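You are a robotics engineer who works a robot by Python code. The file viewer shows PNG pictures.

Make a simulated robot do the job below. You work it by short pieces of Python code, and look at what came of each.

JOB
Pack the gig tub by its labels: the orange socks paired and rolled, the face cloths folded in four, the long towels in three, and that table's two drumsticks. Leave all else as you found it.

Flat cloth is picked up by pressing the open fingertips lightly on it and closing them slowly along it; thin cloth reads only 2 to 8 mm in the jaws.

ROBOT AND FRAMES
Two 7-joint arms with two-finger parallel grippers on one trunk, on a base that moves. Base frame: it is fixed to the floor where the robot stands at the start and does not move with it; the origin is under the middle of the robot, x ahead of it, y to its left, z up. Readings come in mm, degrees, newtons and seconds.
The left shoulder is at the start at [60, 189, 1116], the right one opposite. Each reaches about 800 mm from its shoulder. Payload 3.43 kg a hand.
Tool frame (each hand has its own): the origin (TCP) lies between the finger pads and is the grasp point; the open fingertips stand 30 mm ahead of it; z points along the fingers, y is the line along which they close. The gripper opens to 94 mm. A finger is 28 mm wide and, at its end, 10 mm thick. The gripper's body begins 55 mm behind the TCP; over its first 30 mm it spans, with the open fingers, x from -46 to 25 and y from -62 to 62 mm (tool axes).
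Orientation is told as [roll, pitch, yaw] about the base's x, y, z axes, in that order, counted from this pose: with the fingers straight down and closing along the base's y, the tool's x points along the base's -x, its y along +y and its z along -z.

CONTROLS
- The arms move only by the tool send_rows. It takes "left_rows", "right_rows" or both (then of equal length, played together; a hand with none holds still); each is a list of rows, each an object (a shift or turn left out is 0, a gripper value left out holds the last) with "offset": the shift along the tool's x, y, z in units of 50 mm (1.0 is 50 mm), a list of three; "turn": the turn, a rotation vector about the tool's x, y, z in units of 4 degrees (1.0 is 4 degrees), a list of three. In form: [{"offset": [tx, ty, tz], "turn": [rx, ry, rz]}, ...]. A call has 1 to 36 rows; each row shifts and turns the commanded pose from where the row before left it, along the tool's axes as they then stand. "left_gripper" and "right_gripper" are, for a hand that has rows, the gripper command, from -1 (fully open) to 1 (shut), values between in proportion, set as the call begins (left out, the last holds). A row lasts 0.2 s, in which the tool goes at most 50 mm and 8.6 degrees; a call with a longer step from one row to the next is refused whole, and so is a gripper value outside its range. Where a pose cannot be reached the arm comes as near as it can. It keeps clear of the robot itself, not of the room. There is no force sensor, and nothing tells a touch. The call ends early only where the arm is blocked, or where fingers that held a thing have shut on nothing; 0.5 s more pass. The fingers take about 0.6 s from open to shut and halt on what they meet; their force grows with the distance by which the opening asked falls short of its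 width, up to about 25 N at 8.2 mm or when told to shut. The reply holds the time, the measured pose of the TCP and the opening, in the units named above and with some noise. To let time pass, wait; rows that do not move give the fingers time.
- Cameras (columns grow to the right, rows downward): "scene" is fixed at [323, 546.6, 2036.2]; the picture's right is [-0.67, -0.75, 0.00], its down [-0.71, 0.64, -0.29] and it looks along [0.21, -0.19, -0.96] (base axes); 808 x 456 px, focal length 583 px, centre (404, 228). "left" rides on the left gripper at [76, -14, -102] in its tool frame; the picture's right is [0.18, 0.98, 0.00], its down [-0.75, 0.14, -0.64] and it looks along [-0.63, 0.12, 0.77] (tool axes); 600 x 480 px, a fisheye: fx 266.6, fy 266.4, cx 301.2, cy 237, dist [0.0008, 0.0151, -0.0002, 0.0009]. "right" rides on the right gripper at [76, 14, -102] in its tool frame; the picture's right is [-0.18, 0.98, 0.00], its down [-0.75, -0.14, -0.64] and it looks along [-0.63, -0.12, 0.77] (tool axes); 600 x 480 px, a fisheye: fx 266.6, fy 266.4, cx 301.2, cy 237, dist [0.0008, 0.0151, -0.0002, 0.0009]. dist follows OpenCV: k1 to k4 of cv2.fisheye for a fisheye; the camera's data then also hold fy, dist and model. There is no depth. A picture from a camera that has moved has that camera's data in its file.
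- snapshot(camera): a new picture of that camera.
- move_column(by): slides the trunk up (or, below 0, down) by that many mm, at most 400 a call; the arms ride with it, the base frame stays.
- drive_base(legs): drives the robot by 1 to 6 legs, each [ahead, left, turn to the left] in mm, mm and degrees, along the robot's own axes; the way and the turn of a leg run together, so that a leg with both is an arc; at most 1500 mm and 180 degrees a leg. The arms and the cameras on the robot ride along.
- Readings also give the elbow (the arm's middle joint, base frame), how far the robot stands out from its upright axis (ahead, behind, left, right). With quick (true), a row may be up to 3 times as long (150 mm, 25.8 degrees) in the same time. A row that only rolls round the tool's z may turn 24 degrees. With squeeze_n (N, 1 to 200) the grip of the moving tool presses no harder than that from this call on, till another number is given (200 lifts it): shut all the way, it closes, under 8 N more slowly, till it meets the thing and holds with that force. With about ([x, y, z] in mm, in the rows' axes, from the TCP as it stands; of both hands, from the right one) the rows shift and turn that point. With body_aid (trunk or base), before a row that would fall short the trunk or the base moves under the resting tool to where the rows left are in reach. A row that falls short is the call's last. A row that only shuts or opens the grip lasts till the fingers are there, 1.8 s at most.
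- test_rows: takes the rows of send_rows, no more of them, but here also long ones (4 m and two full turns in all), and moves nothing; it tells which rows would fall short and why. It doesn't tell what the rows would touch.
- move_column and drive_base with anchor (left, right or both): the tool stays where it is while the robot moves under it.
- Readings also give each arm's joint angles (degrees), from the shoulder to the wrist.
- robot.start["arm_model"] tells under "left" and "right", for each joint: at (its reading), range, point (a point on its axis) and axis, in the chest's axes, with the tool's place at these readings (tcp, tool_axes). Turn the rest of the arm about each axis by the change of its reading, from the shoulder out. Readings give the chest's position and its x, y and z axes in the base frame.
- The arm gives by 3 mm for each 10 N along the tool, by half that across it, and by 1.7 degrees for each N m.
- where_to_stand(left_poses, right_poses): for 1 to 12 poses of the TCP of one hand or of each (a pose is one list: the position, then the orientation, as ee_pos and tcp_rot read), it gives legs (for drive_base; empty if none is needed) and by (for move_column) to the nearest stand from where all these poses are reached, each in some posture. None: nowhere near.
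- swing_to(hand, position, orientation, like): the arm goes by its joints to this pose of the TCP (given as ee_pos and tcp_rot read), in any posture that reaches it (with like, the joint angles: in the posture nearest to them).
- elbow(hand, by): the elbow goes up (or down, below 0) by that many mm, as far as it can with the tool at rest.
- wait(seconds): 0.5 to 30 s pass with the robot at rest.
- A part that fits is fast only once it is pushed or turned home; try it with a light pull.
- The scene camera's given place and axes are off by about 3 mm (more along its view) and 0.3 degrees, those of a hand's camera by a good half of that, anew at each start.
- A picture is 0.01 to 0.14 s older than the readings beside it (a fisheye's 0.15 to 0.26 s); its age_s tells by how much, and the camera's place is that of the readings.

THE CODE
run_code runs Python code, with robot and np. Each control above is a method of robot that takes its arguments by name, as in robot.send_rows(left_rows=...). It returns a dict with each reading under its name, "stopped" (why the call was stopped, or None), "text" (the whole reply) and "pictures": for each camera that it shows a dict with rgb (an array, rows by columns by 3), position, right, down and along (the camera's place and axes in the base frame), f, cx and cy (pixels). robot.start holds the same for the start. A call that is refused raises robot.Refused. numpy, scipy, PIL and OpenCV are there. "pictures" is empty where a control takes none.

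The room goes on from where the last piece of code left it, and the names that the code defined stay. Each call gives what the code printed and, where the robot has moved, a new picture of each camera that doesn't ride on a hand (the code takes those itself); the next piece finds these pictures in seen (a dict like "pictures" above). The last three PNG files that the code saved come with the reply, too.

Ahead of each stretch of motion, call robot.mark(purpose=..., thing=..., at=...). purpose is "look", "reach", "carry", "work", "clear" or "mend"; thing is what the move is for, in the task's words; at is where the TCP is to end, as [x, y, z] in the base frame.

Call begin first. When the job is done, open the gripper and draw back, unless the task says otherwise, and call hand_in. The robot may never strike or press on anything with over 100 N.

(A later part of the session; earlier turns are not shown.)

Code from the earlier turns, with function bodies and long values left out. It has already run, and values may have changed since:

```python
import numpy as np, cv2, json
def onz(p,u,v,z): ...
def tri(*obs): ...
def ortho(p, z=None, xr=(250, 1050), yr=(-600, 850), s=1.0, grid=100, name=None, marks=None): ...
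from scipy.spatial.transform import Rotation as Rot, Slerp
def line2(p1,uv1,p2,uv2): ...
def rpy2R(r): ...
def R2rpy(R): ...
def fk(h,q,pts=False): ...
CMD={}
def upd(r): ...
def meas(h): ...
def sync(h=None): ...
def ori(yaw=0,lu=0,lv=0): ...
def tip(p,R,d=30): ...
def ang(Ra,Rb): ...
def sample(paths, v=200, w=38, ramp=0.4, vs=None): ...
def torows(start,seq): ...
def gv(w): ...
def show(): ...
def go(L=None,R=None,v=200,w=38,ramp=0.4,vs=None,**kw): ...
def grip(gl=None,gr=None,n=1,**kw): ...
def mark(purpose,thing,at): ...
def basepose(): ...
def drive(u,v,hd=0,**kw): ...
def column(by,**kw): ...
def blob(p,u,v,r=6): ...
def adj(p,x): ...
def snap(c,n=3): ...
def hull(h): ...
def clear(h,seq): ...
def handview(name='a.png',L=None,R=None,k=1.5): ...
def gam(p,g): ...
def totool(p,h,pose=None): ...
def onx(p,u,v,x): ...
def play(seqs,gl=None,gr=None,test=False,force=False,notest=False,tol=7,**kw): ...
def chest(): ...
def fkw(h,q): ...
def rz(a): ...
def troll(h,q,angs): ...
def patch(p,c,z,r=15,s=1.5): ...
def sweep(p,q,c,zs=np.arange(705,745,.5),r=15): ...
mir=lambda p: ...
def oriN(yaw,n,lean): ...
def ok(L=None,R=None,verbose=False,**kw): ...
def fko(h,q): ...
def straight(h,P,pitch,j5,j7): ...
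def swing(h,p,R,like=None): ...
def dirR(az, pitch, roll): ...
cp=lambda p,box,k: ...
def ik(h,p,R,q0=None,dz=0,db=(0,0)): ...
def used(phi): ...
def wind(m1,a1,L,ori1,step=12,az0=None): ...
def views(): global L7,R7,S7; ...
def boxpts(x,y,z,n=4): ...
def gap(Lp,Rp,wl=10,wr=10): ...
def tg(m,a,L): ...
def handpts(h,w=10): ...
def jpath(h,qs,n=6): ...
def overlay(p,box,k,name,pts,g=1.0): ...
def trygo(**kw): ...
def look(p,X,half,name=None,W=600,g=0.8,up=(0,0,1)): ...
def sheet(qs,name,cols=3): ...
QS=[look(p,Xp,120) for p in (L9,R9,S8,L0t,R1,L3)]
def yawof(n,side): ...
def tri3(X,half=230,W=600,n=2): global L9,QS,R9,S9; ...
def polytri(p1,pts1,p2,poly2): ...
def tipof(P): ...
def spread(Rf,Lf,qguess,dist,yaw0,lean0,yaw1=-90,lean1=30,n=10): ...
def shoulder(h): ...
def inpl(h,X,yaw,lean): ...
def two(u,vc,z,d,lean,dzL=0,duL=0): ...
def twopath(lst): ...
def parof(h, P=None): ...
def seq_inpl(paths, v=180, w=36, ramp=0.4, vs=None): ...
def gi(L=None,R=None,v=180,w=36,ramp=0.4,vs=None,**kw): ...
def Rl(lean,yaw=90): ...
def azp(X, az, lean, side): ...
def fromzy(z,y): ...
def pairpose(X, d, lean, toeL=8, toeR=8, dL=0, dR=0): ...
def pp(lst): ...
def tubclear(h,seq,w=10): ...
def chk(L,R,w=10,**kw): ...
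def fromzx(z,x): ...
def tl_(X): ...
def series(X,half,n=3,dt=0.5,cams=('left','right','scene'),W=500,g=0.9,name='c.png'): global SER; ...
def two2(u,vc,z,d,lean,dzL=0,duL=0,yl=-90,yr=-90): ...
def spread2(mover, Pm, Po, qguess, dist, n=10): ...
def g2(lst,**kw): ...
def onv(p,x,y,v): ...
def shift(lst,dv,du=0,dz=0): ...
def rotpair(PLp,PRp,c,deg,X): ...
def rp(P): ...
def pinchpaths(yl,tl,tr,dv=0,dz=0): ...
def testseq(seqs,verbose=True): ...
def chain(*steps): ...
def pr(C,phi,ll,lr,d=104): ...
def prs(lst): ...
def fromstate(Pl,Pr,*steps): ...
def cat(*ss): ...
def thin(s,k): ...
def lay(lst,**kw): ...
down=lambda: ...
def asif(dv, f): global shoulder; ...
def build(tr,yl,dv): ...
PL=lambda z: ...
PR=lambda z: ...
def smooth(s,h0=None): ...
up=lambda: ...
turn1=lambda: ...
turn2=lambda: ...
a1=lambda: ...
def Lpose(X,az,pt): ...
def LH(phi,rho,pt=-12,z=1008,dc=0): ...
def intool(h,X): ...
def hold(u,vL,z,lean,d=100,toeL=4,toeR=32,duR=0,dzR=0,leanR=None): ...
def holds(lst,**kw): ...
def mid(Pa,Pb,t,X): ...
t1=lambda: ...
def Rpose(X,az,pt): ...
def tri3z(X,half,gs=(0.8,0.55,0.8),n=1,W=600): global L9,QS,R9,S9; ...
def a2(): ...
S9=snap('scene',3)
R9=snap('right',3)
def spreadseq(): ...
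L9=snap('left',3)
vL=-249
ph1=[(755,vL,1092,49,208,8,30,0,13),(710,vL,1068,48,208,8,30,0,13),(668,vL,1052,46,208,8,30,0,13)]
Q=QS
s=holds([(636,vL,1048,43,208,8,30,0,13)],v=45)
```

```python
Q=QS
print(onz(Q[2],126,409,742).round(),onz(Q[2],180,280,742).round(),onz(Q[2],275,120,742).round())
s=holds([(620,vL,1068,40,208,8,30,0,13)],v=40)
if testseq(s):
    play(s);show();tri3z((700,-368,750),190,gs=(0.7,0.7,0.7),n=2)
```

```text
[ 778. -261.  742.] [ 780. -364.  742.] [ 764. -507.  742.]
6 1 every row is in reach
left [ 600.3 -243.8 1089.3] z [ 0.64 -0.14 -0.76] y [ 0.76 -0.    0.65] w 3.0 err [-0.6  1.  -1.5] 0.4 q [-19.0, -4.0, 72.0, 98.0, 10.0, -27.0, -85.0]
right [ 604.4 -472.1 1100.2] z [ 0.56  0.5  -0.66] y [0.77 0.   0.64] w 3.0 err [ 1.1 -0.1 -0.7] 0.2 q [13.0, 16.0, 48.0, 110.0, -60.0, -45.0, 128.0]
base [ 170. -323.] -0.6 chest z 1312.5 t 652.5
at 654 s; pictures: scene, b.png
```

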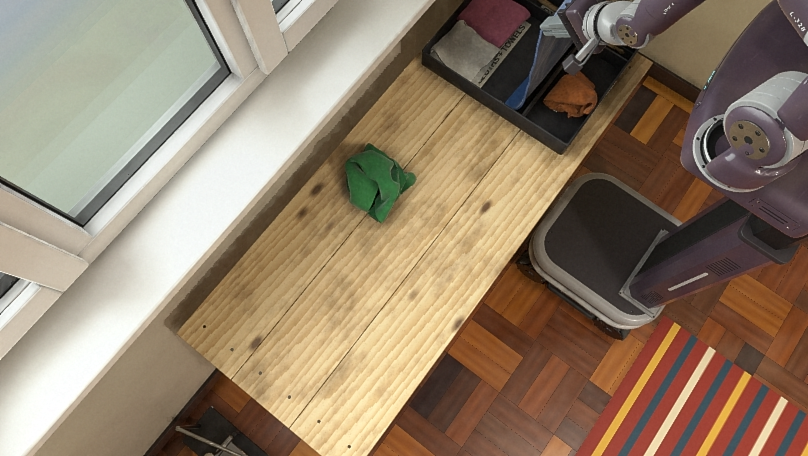

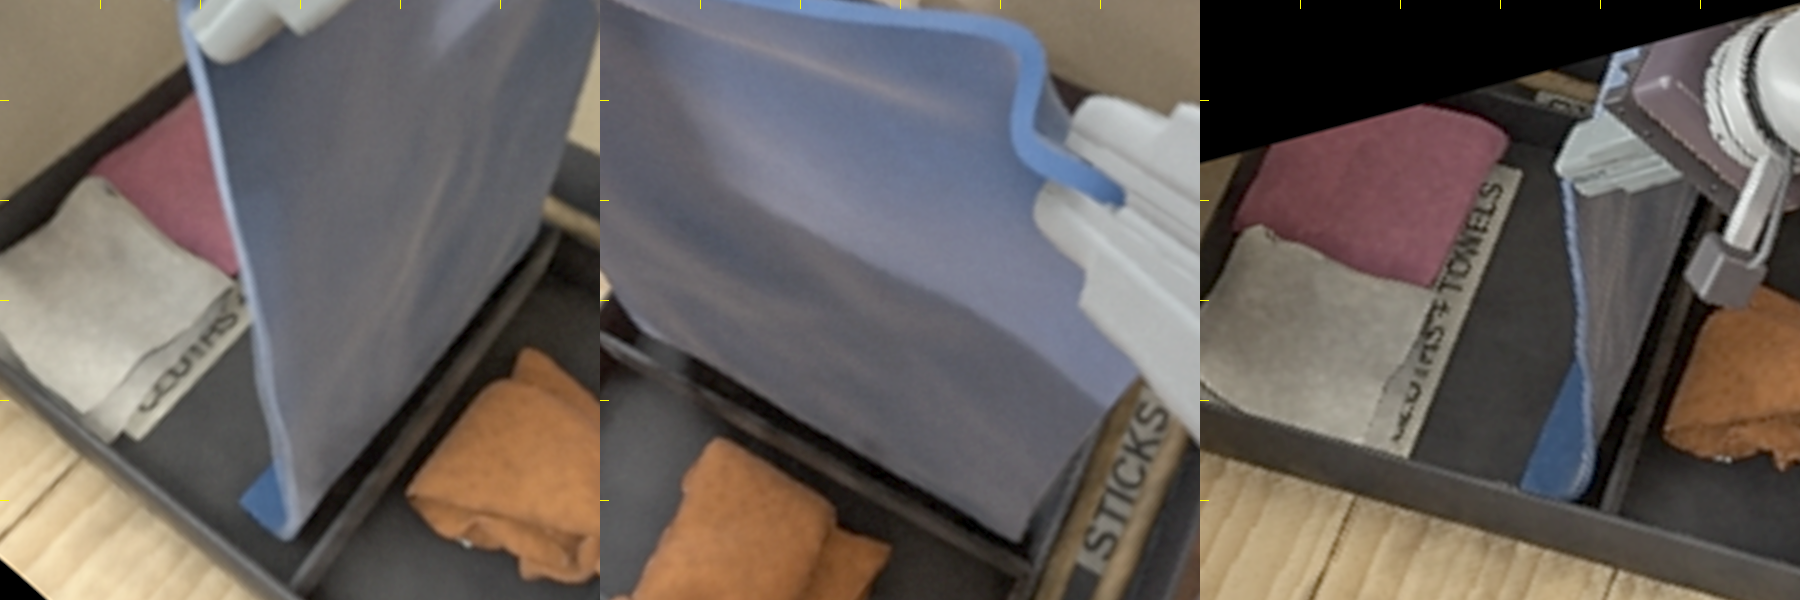

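```python
Q=QS
print(tri((Q[0],240,503),(Q[2],320,490)),onz(Q[0],240,503,725).round(),onz(Q[2],376,368,725).round())
mark('mend','long towels',(690,vL,1092))
s=holds([(708,vL,1071,46,208,8,30,0,13)],v=45)
if testseq(s):
    play(s);show();tri3z((700,-368,750),190,gs=(0.7,0.7,0.7),n=2)
```

```text
(array([ 647.2, -247.4,  737.2]), [0.3, 0.3]) [ 651. -250.  725.] [ 643. -350.  725.]
12 1 every row is in reach
left [ 686.5 -243.1 1090.2] z [ 0.71 -0.14 -0.69] y [0.7  0.   0.72] w 3.0 err [-0.1  1.7 -1.4] 0.2 q [-14.0, 9.0, 68.0, 83.0, 6.0, -26.0, -85.0]
right [ 690.6 -471.7 1101.4] z [ 0.62  0.5  -0.61] y [ 0.7  -0.    0.72] w 3.0 err [ 1.2  0.3 -0.6] 0.3 q [10.0, 27.0, 42.0, 96.0, -60.0, -44.0, 132.0]
base [ 170. -323.] -0.6 chest z 1312.7 t 657.1
at 659 s; pictures: scene, b.png
```

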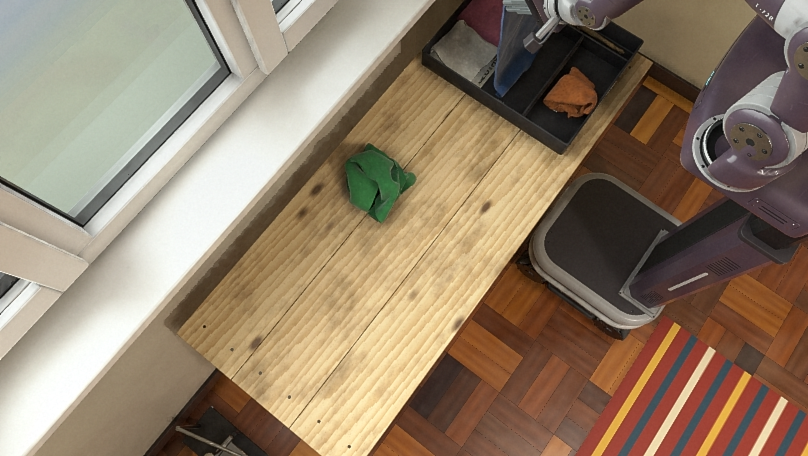

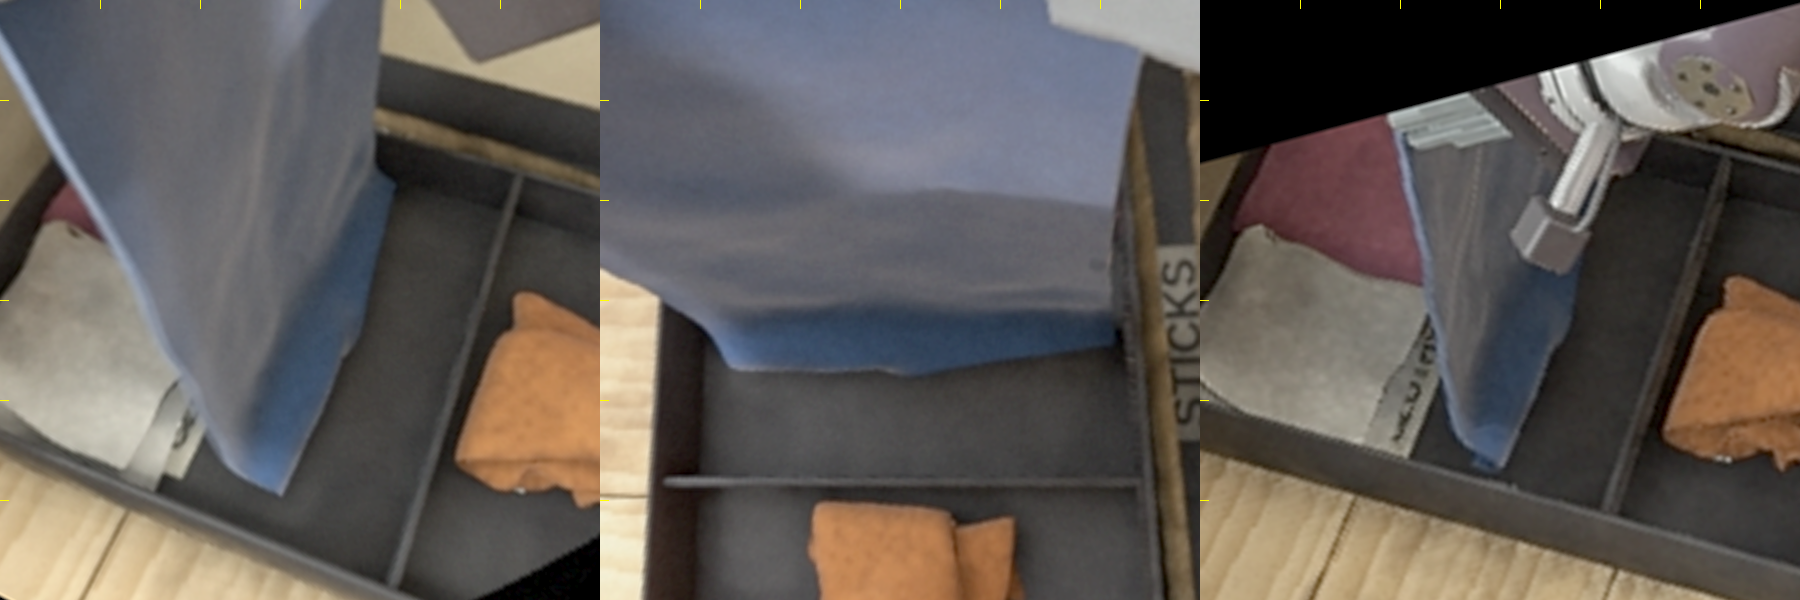

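```python
mark('mend','long towels',(745,vL,1142))
play(holds([(725,vL,1108,48,208,8,30,0,13),(763,vL,1124,50,208,8,30,0,13)],v=50))
robot.wait(seconds=1.0)
series((750,-368,765),150,n=2,dt=0.5,W=450,g=0.7)
```

```text
at 665 s; pictures: scene, c.png
```

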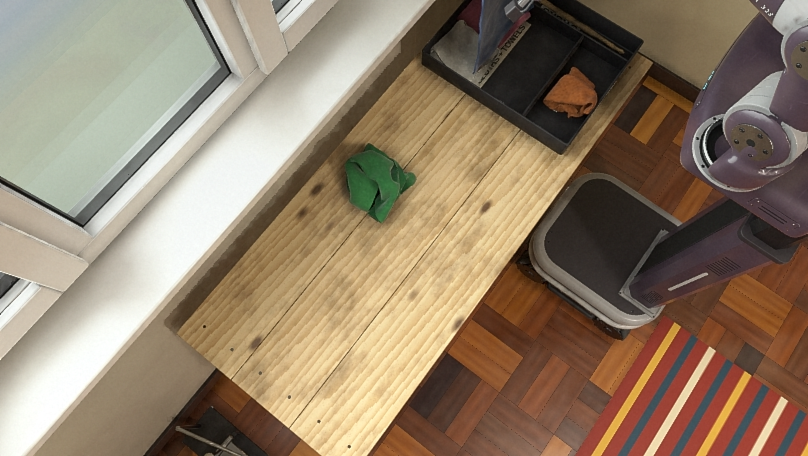

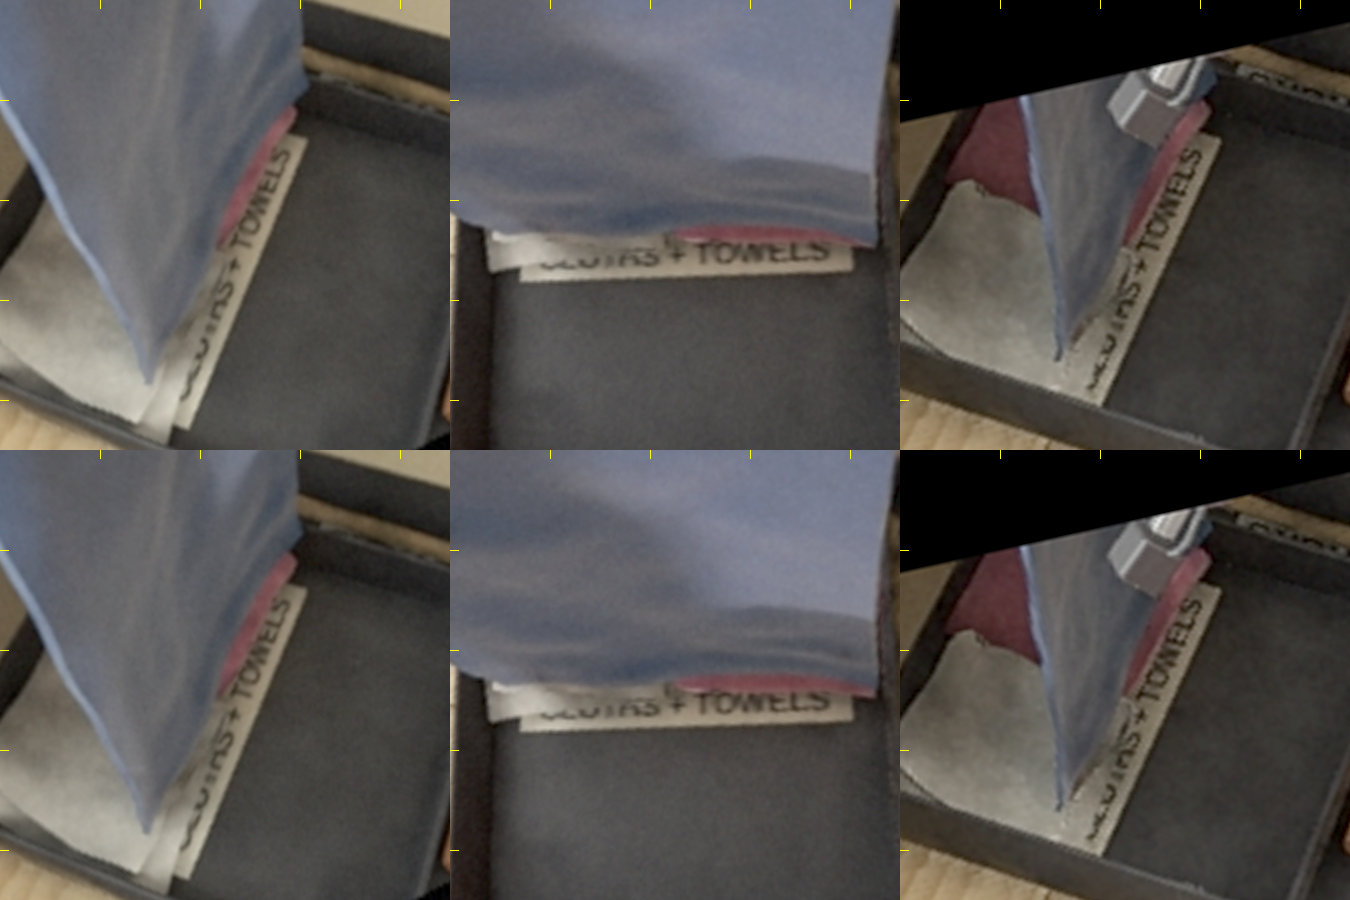

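```python
Q=SER[1]
print(tri((Q[0],147,384),(Q[2],158,360)),tri((Q[0],302,83),(Q[1],424,238)))
ph1=[(762,vL,1107,50,208,8,30,0,13),(738,vL,1088,49,208,8,30,0,13),(700,vL,1056,47,208,8,30,0,13),(668,vL,1018,44,208,8,30,0,13)]
s=holds(ph1,vs=[35,60,80,80])
if testseq(s):
    mark('work','long towels',(648,vL,1040))
    play(s);show();tri3z((700,-368,750),190,gs=(0.7,0.7,0.7),n=1)
```

```text
(array([ 749.8, -248.9,  773. ]), [0.8, 0.8]) (array([ 738.5, -495.5,  771.7]), [2.6, 2.6])
14 1 every row is in reach
left [ 648.1 -243.6 1037.8] z [ 0.69 -0.14 -0.71] y [ 0.72 -0.    0.7 ] w 3.0 err [ 0.8  1.3 -1.6] 0.3 q [-16.0, 14.0, 72.0, 83.0, 6.0, -34.0, -84.0]
right [ 651.1 -472.9 1049.1] z [ 0.6   0.51 -0.62] y [0.72 0.   0.7 ] w 3.0 err [ 1.2 -0.9 -0.6] 0.5 q [12.0, 32.0, 47.0, 96.0, -55.0, -49.0, 122.0]
base [ 170. -323.] -0.6 chest z 1312.7 t 668.0
at 669 s; pictures: scene, b.png
```

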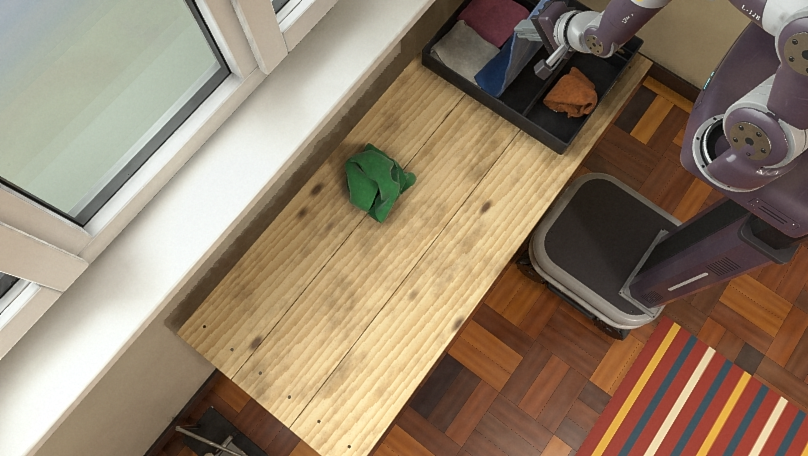

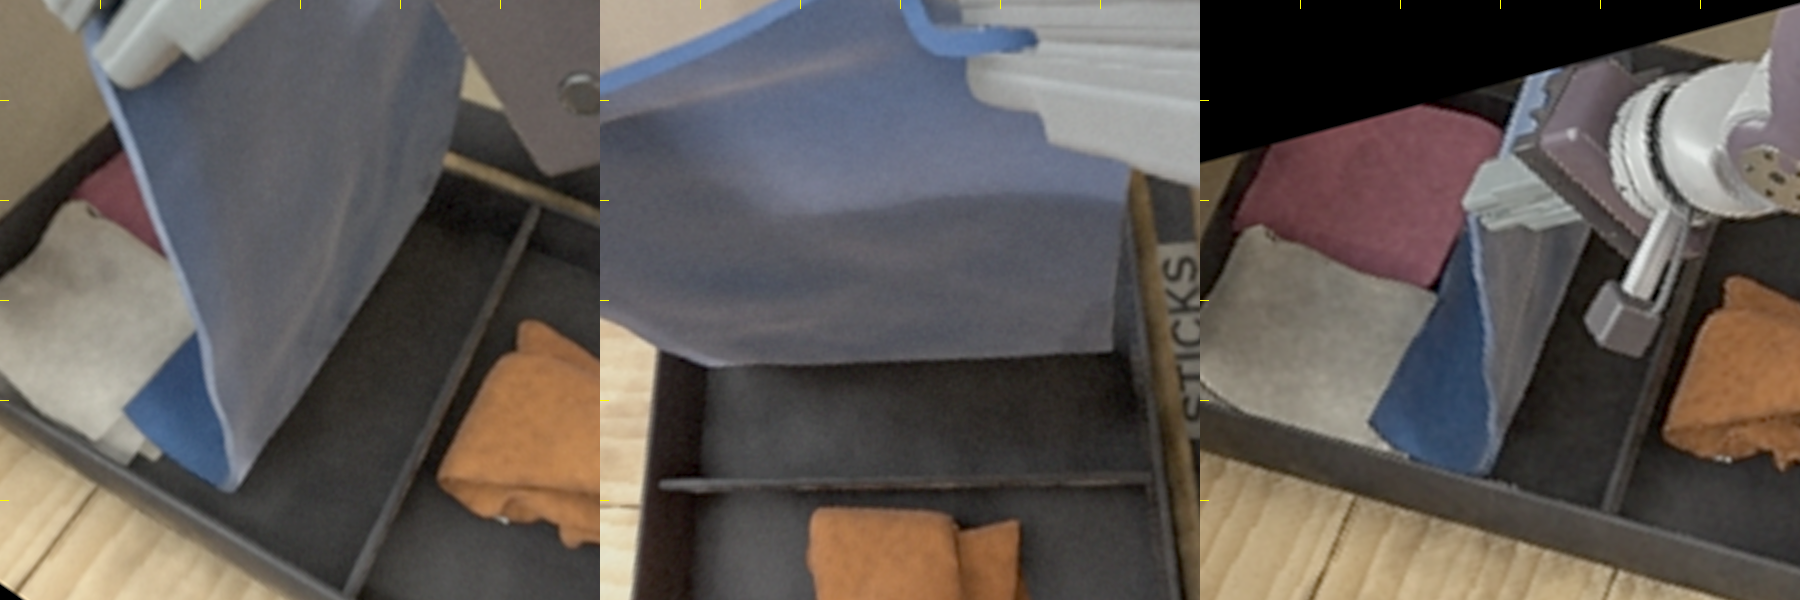

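```python
Q=QS
print(tri((Q[0],124,408),(Q[2],170,424)),onz(Q[2],170,424,745).round(),onz(Q[2],237,295,732).round(),onz(Q[2],262,230,732).round())
ph2=[(640,vL,980,42,208,8,30,0,13),(634,vL,950,40,208,8,30,0,13),(662,vL,924,40,208,8,30,0,12),(710,vL,884,40,208,7,30,0,11),(755,vL,850,40,208,6,30,0,10)]
s=holds(ph2,v=75)
if testseq(s):
    play(s);show();tri3z((690,-368,760),170,gs=(0.7,0.7,0.7),n=1);handview('a.png',L9,R9)
```

```text
(array([ 743.8, -249.9,  759.6]), [0.0, 0.0]) [ 748. -258.  745.] [ 744. -371.  732.] [ 745. -425.  732.]
18 1 every row is in reach
left [ 735.8 -244.1  871.4] z [ 0.64 -0.11 -0.76] y [ 0.76 -0.01  0.64] w 3.0 err [-0.   1.8 -1.5] 0.4 q [-13.0, 64.0, 55.0, 44.0, 6.0, -23.0, -86.0]
right [ 739.4 -472.   879.1] z [ 0.56  0.5  -0.67] y [0.77 0.   0.64] w 3.0 err [ 1.1 -0.  -0.8] 0.2 q [9.0, 77.0, 30.0, 59.0, -63.0, -40.0, 138.0]
base [ 170. -323.] -0.6 chest z 1312.8 t 673.5
at 674 s; pictures: scene, b.png, a.png
```

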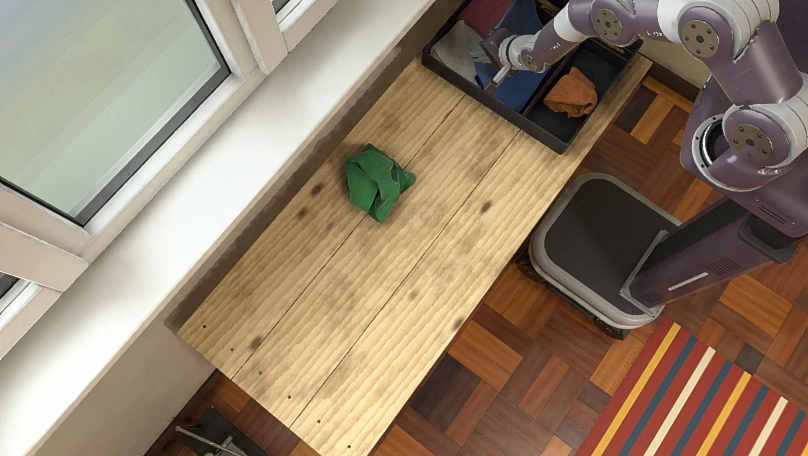

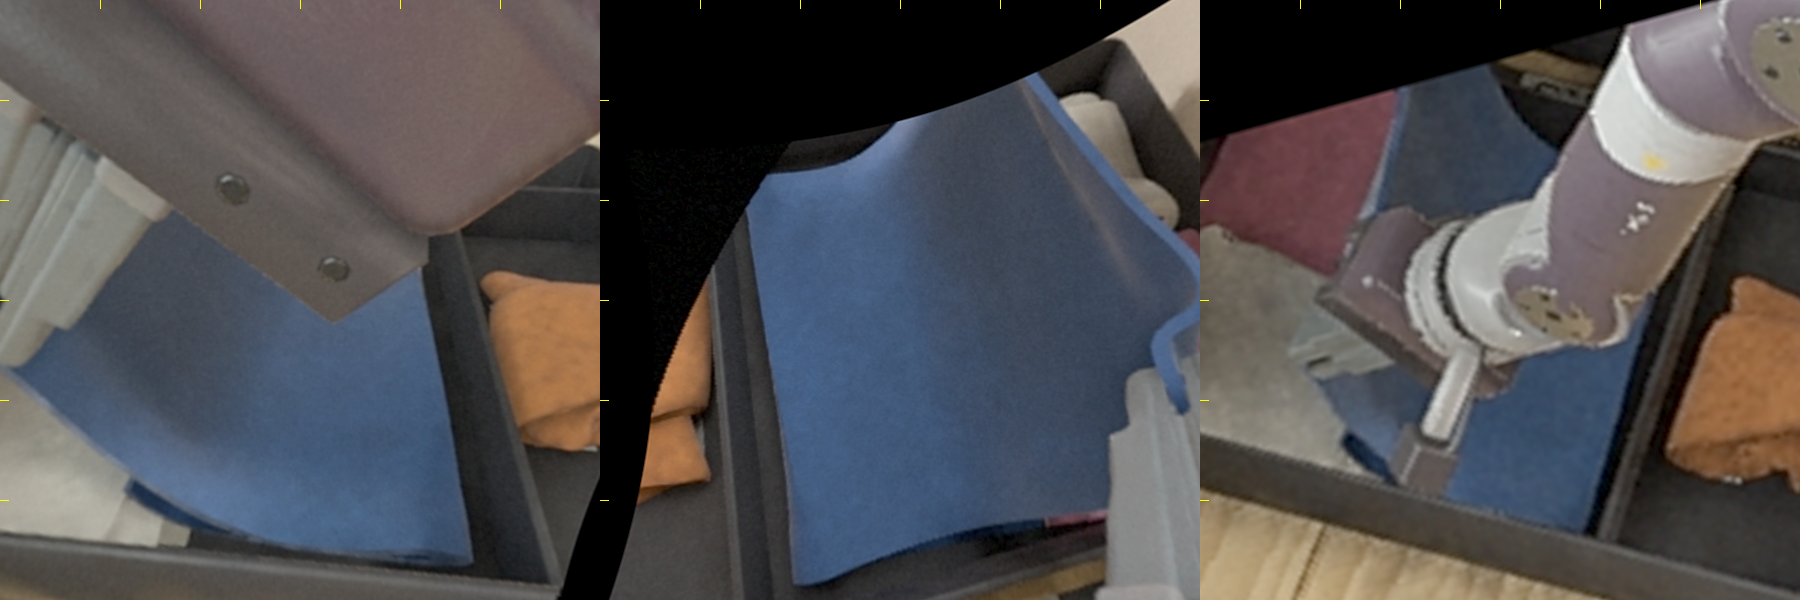

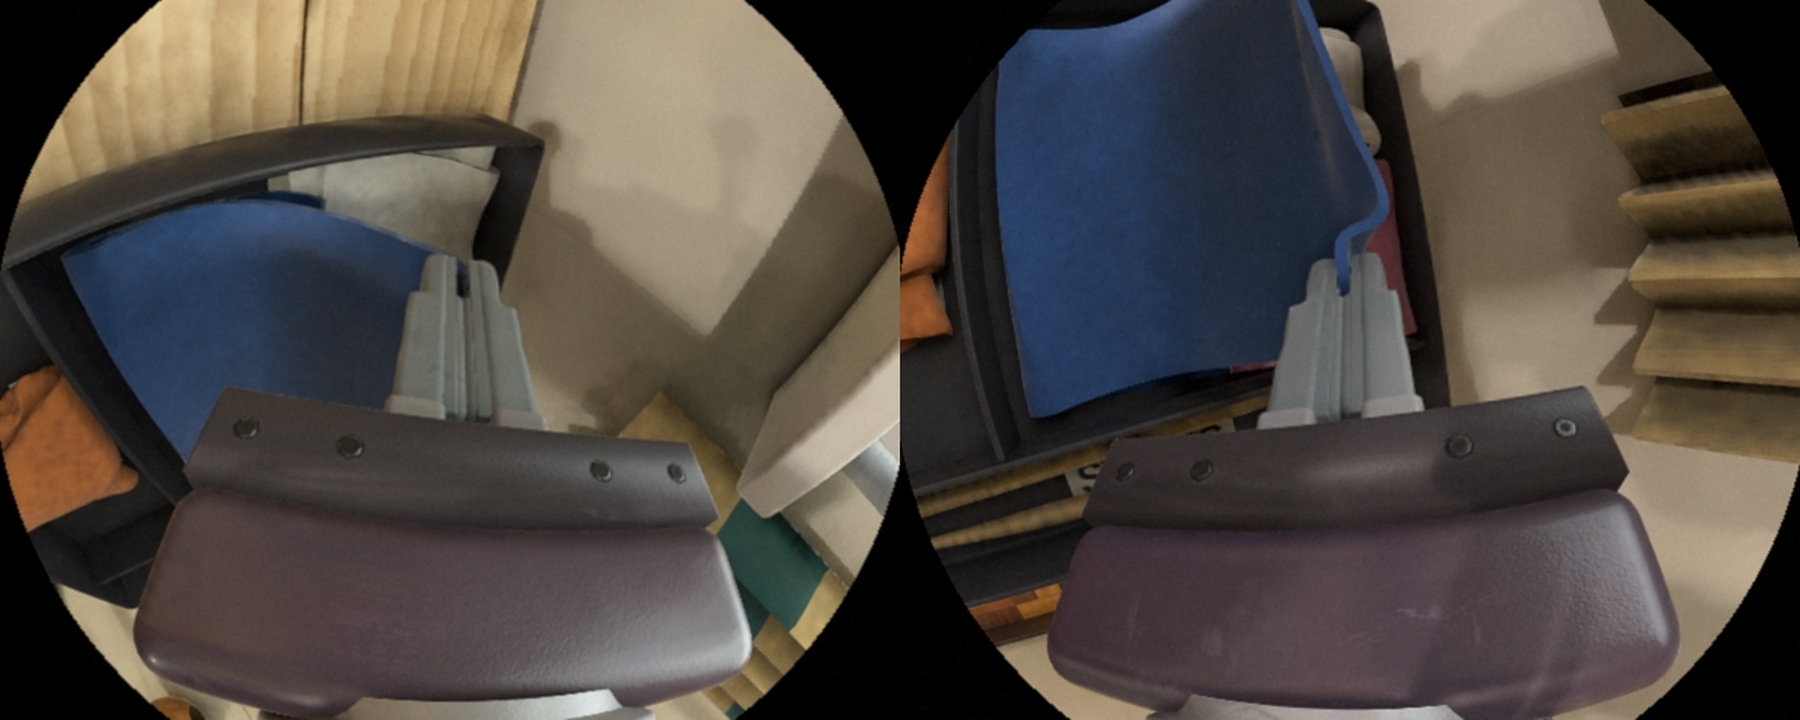

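```python
Q=QS
print('fold L',tri((Q[0],472,558),(Q[2],383,528)),onz(Q[0],472,558,733).round(),onz(Q[0],425,270,733).round(),'R',onz(Q[1],195,583,733).round(),onz(Q[1],172,380,733).round(),onz(Q[1],148,210,733).round())
print('hem L',onz(Q[0],125,487,745).round(),onz(Q[2],142,440,745).round(),'hem R',onz(Q[1],445,520,727).round())
for vv in (-246,-250):
    P=np.array([onv(Q[0],x,y,vv) for x,y in [(472,560),(400,553),(330,549),(260,541),(200,520),(140,478),(80,428),(30,387),(3,368)]])
    print(vv,P[:,[0,2]].round().tolist(),np.linalg.norm(np.diff(P,axis=0),axis=1).sum().round())
print(onz(Q[1],250,572,735).round(),onz(Q[1],300,550,732).round(),onz(Q[1],165,175,733).round())
```

```text
fold L (array([ 606.5, -251.4,  733.2]), [3.3, 3.3]) [ 608. -248.  733.] [ 610. -444.  733.] R [ 607. -494.  733.] [ 607. -390.  733.] [ 605. -267.  733.]
hem L [ 751. -255.  745.] [ 748. -261.  745.] hem R [ 740. -497.  727.]
-246 [[608.0, 736.0], [636.0, 735.0], [664.0, 731.0], [693.0, 731.0], [716.0, 743.0], [735.0, 771.0], [750.0, 799.0], [760.0, 818.0], [766.0, 826.0]] 208.0
-250 [[606.0, 727.0], [635.0, 726.0], [664.0, 722.0], [694.0, 722.0], [719.0, 735.0], [738.0, 763.0], [754.0, 793.0], [765.0, 813.0], [770.0, 821.0]] 218.0
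[ 634. -495.  735.] [ 661. -492.  732.] [ 620. -240.  733.]
at 674 s; pictures: none, as the robot has not moved
```

```python
s=holds([(753,vL,896,42,208,6,30,-2,10)],v=45)
if testseq(s):
    play(s);show();tri3z((690,-368,760),170,gs=(0.7,0.7,0.7),n=1)
```

```text
8 1 every row is in reach
left [ 733.3 -244.1  916.5] z [ 0.67 -0.11 -0.74] y [ 0.74 -0.01  0.67] w 3.0 err [ 0.3  1.7 -1.7] 0.4 q [-13.0, 53.0, 59.0, 52.0, 7.0, -26.0, -86.0]
right [ 734.5 -472.3  924.6] z [ 0.58  0.5  -0.65] y [0.75 0.   0.67] w 3.0 err [ 0.9 -0.3 -0.7] 0.3 q [9.0, 66.0, 34.0, 67.0, -60.0, -43.0, 133.0]
base [ 170. -323.] -0.6 chest z 1312.8 t 675.8
at 676 s; pictures: scene, b.png
```

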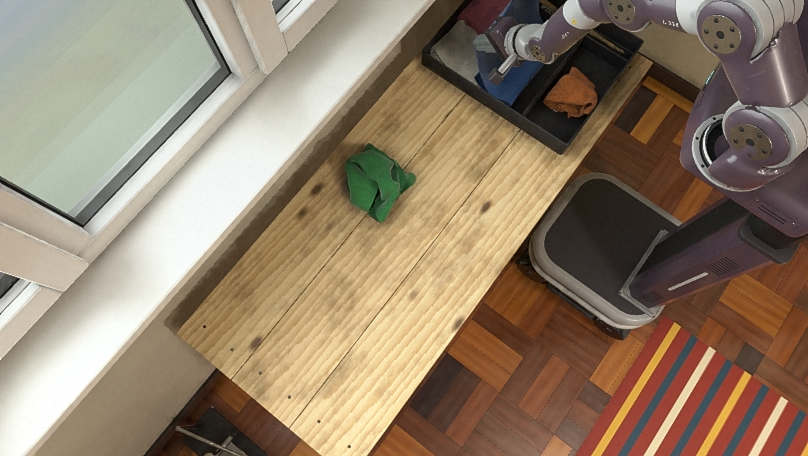

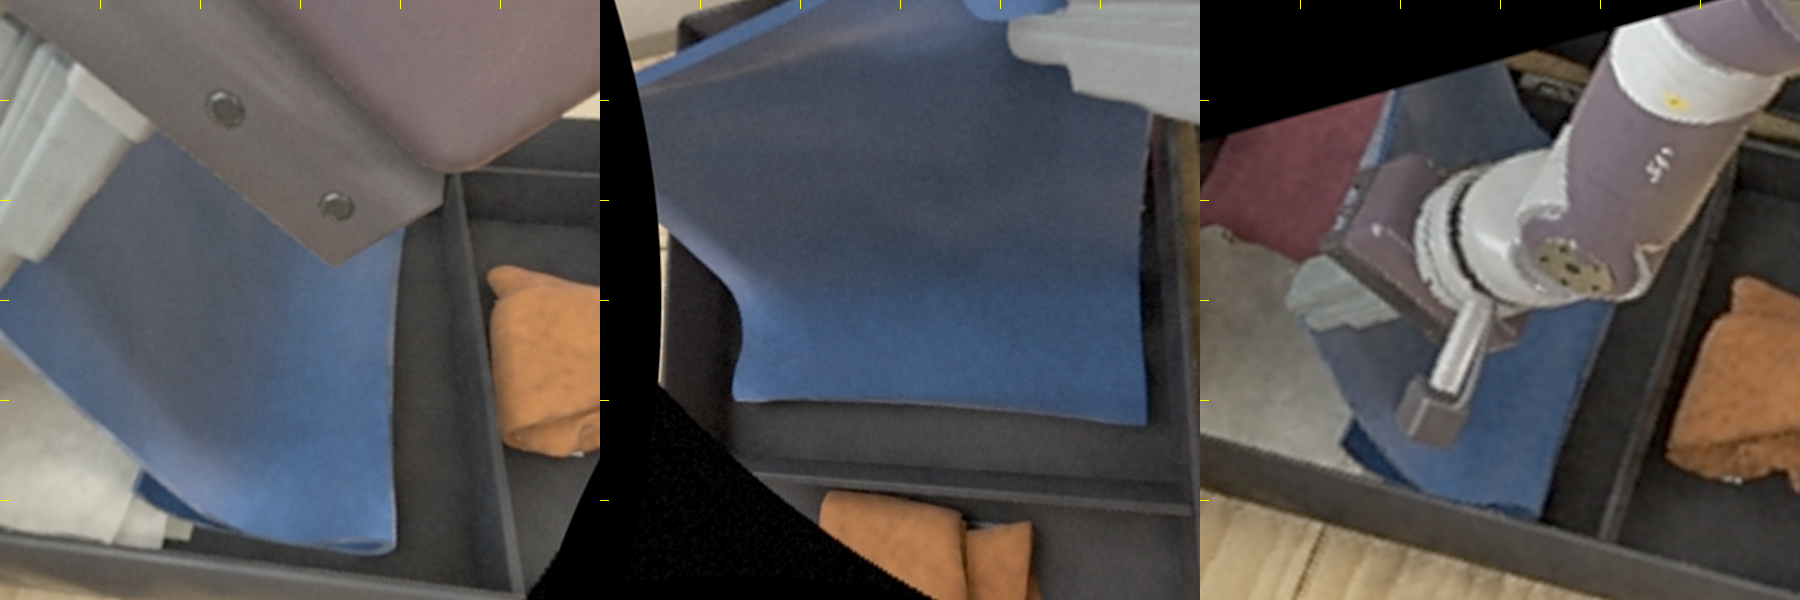

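```python
Q=QS
print('fold L',tri((Q[0],397,548),(Q[2],340,518)),onz(Q[0],397,548,735).round(),'R',onz(Q[1],545,424,735).round(),onz(Q[1],330,404,735).round(),onz(Q[1],134,401,735).round())
print('hem L',onz(Q[0],135,488,745).round(),onz(Q[2],142,443,745).round())
def LR(uL,zL,lean,toeL,uR,vR,zR,oR,vl=None):
    return hold(uL,vL if vl is None else vl,zL,lean,208,toeL)[0],tip((uR,vR,zR),ori(*oR))
print(Rot.from_matrix(CMD['right'][1]@ori(-90,38,33).T).as_rotvec(degrees=True).round())
def foldback(f,dz=0):
    # f: u of the first fold
    W=[LR(750,848+dz,39,5,746,-457,858+dz,(-86,35,31)),LR(722,803+dz,36,2,714,-458,810+dz,(-74,31,28)),LR(f+52,768+dz,33,-2,f+40,-459,771+dz,(-60,26,24)),LR(f+29,751+dz,31,-4,f+14,-460,752+dz,(-52,22,21))]
    return sample({'left':[w[0] for w in W],'right':[w[1] for w in W]},vs=[80,80,75,45],w=25)
s=foldback(625)
print(tubclear('left',s['left'],16),tubclear('right',s['right'],16));testseq(s)
```

```text
fold L (array([ 630.4, -249.1,  738.1]), [2.1, 2.1]) [ 631. -248.  735.] R [ 623. -494.  735.] [ 630. -378.  735.] [ 628. -240.  735.]
hem L [ 750. -255.  745.] [ 747. -259.  745.]
[-7. -6.  7.]
{'left': 11, 'sockdiv': 25, 'floor': 17} {'sockdiv': 11, 'stickdiv': 16, 'floor': 18}
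16 1 every row is in reach
at 676 s; pictures: scene
```

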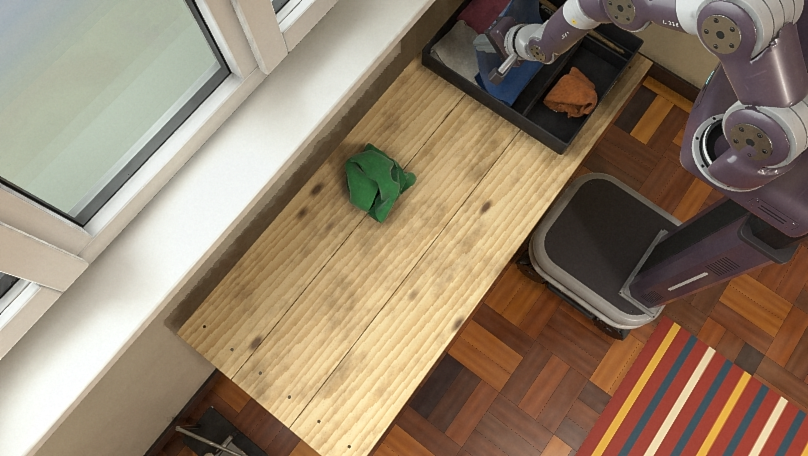

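```python
mark('work','long towels',(639,-252,777))
play(s);show();tri3z((690,-368,745),170,gs=(0.7,0.7,0.7),n=2);handview('a.png',L9,R9)
```

```text
left [ 638.4 -249.1  775. ] z [ 0.52  0.07 -0.85] y [ 0.86 -0.01  0.52] w 3.0 err [-0.2  2.  -1.7] 0.5 q [-23.0, 81.0, 47.0, 47.0, 37.0, -27.0, -103.0]
right [ 629.6 -470.8  777.3] z [ 0.36  0.35 -0.86] y [0.69 0.53 0.5 ] w 3.1 err [ 1.6 -0.3 -0.6] 0.3 q [5.0, 80.0, 44.0, 52.0, -55.0, -28.0, 102.0]
base [ 170. -323.] -0.6 chest z 1314.0 t 679.7
at 680 s; pictures: scene, b.png, a.png
```

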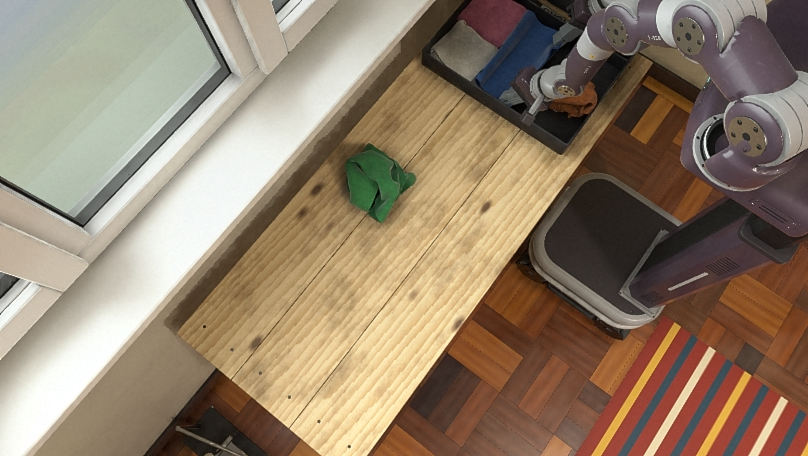

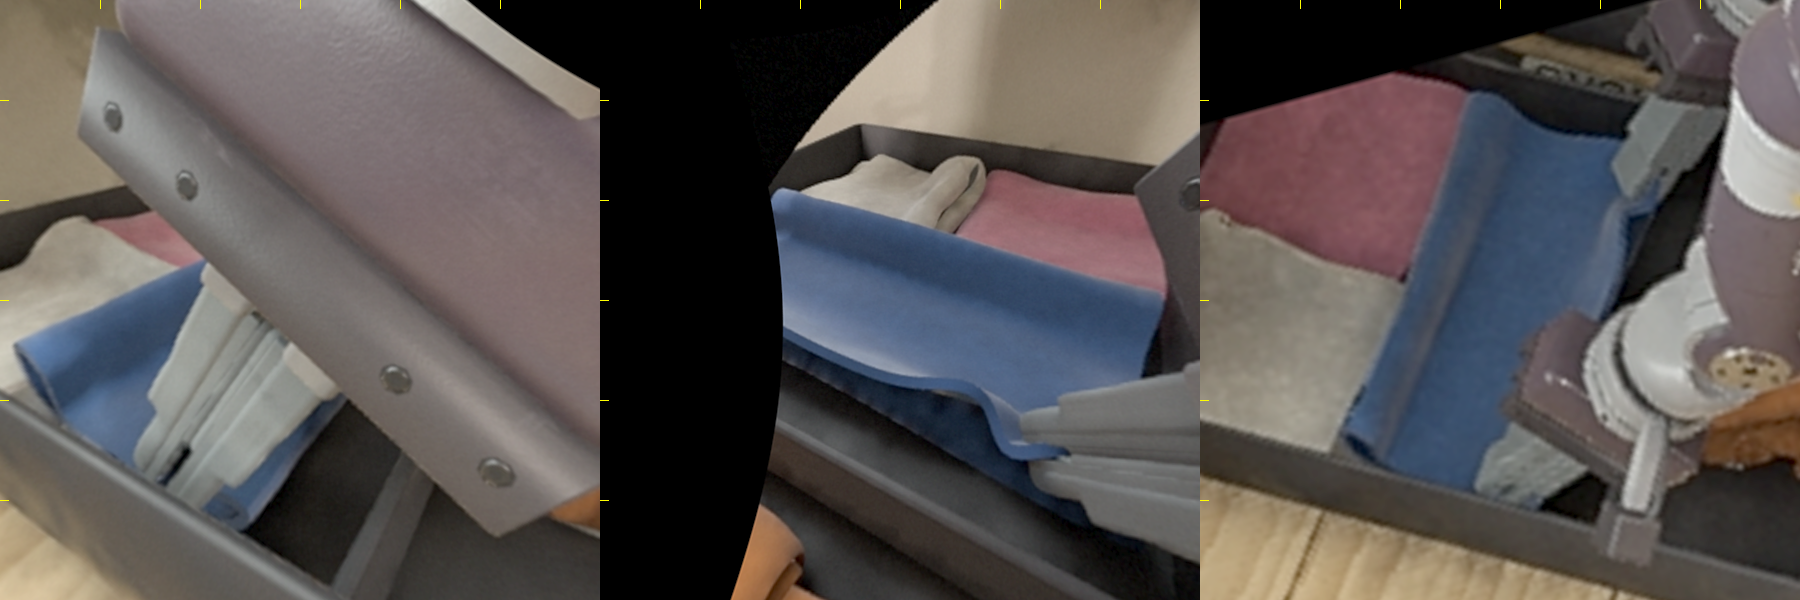

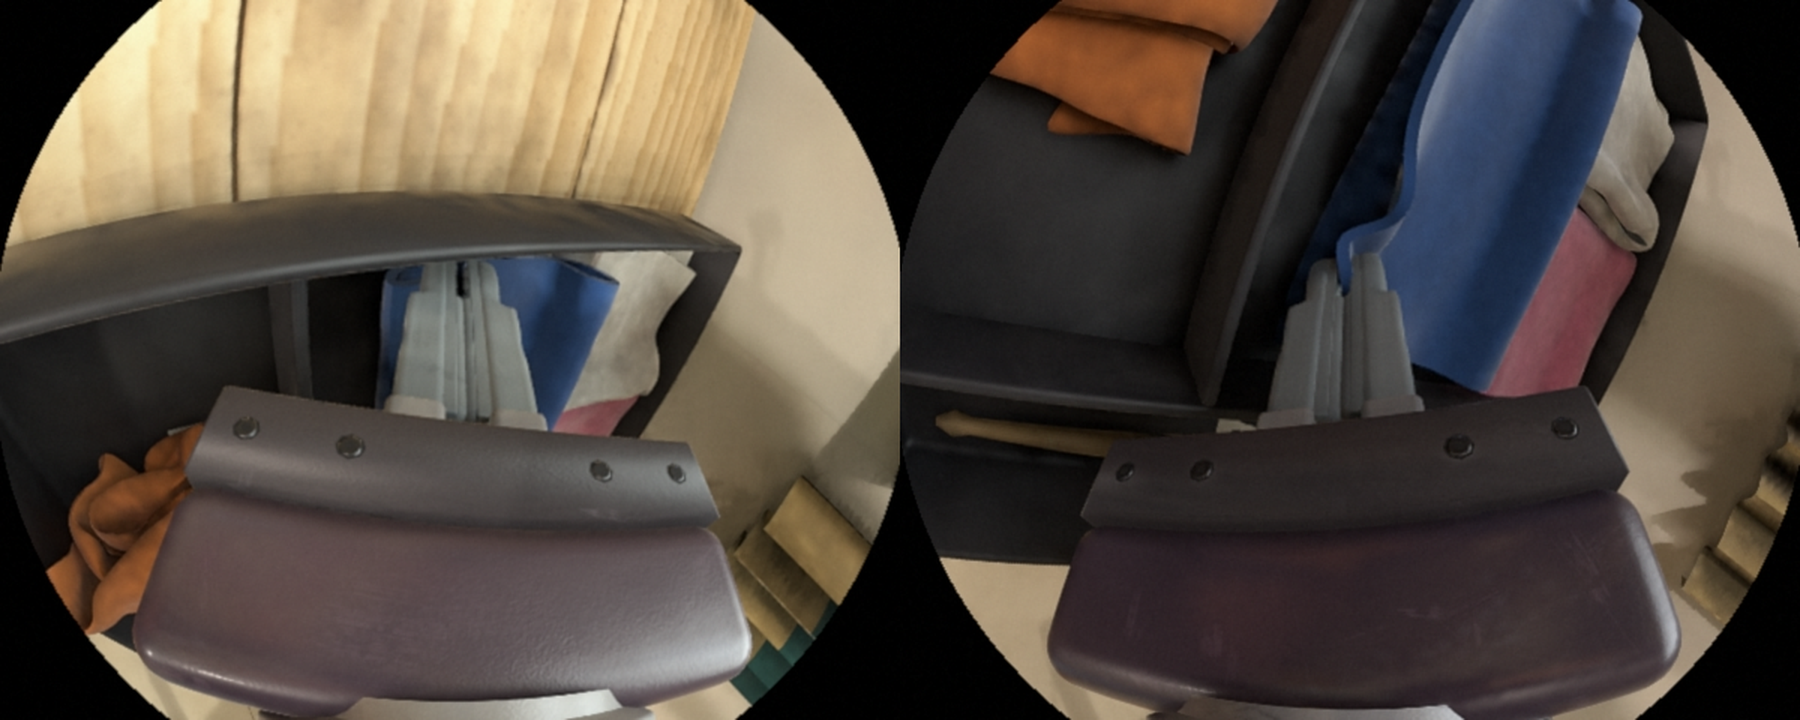

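```python
W=[LR(641,755,30,-4,631,-468,757,(-52,21,20),-252),LR(627,772,30,-4,622,-477,776,(-52,21,20),-252),LR(615,830,31,2,615,-480,835,(-52,24,18),-246)]
s=sample({'left':[w[0] for w in W],'right':[w[1] for w in W]},vs=[45,70,120],w=25)
tl_,tr_=tubclear('left',s['left'],14),tubclear('right',s['right'],14);print(tl_,tr_)
if testseq(s) and min(list(tl_.values())+list(tr_.values()))>=6:
    mark('clear','long towels',(600,-246,856))
    grip(gl=14,gr=14)
    play(s);show();tri3z((690,-368,745),170,gs=(0.7,0.7,0.7),n=2)
    ortho(S9,742,(560,920),(-560,-190),s=3.5,grid=50,name='c.png')
```

```text
{'left': 12, 'sockdiv': 12, 'floor': 17} {'sockdiv': 6, 'stickdiv': 10, 'floor': 19}
8 1 every row is in reach
left [ 599.9 -242.3  854.2] z [ 0.51 -0.04 -0.86] y [ 0.86 -0.    0.51] w 14.0 err [ 0.4  2.6 -1.5] 0.1 q [-21.0, 52.0, 68.0, 59.0, 17.0, -31.0, -87.0]
right [ 604.4 -489.9  859.3] z [ 0.4   0.3  -0.87] y [0.68 0.53 0.5 ] w 14.0 err [ 1.4 -0.9 -1.7] 0.3 q [8.0, 54.0, 62.0, 64.0, -46.0, -30.0, 90.0]
base [ 170. -323.] -0.6 chest z 1315.3 t 682.6
at 683 s; pictures: scene, b.png, c.png
```

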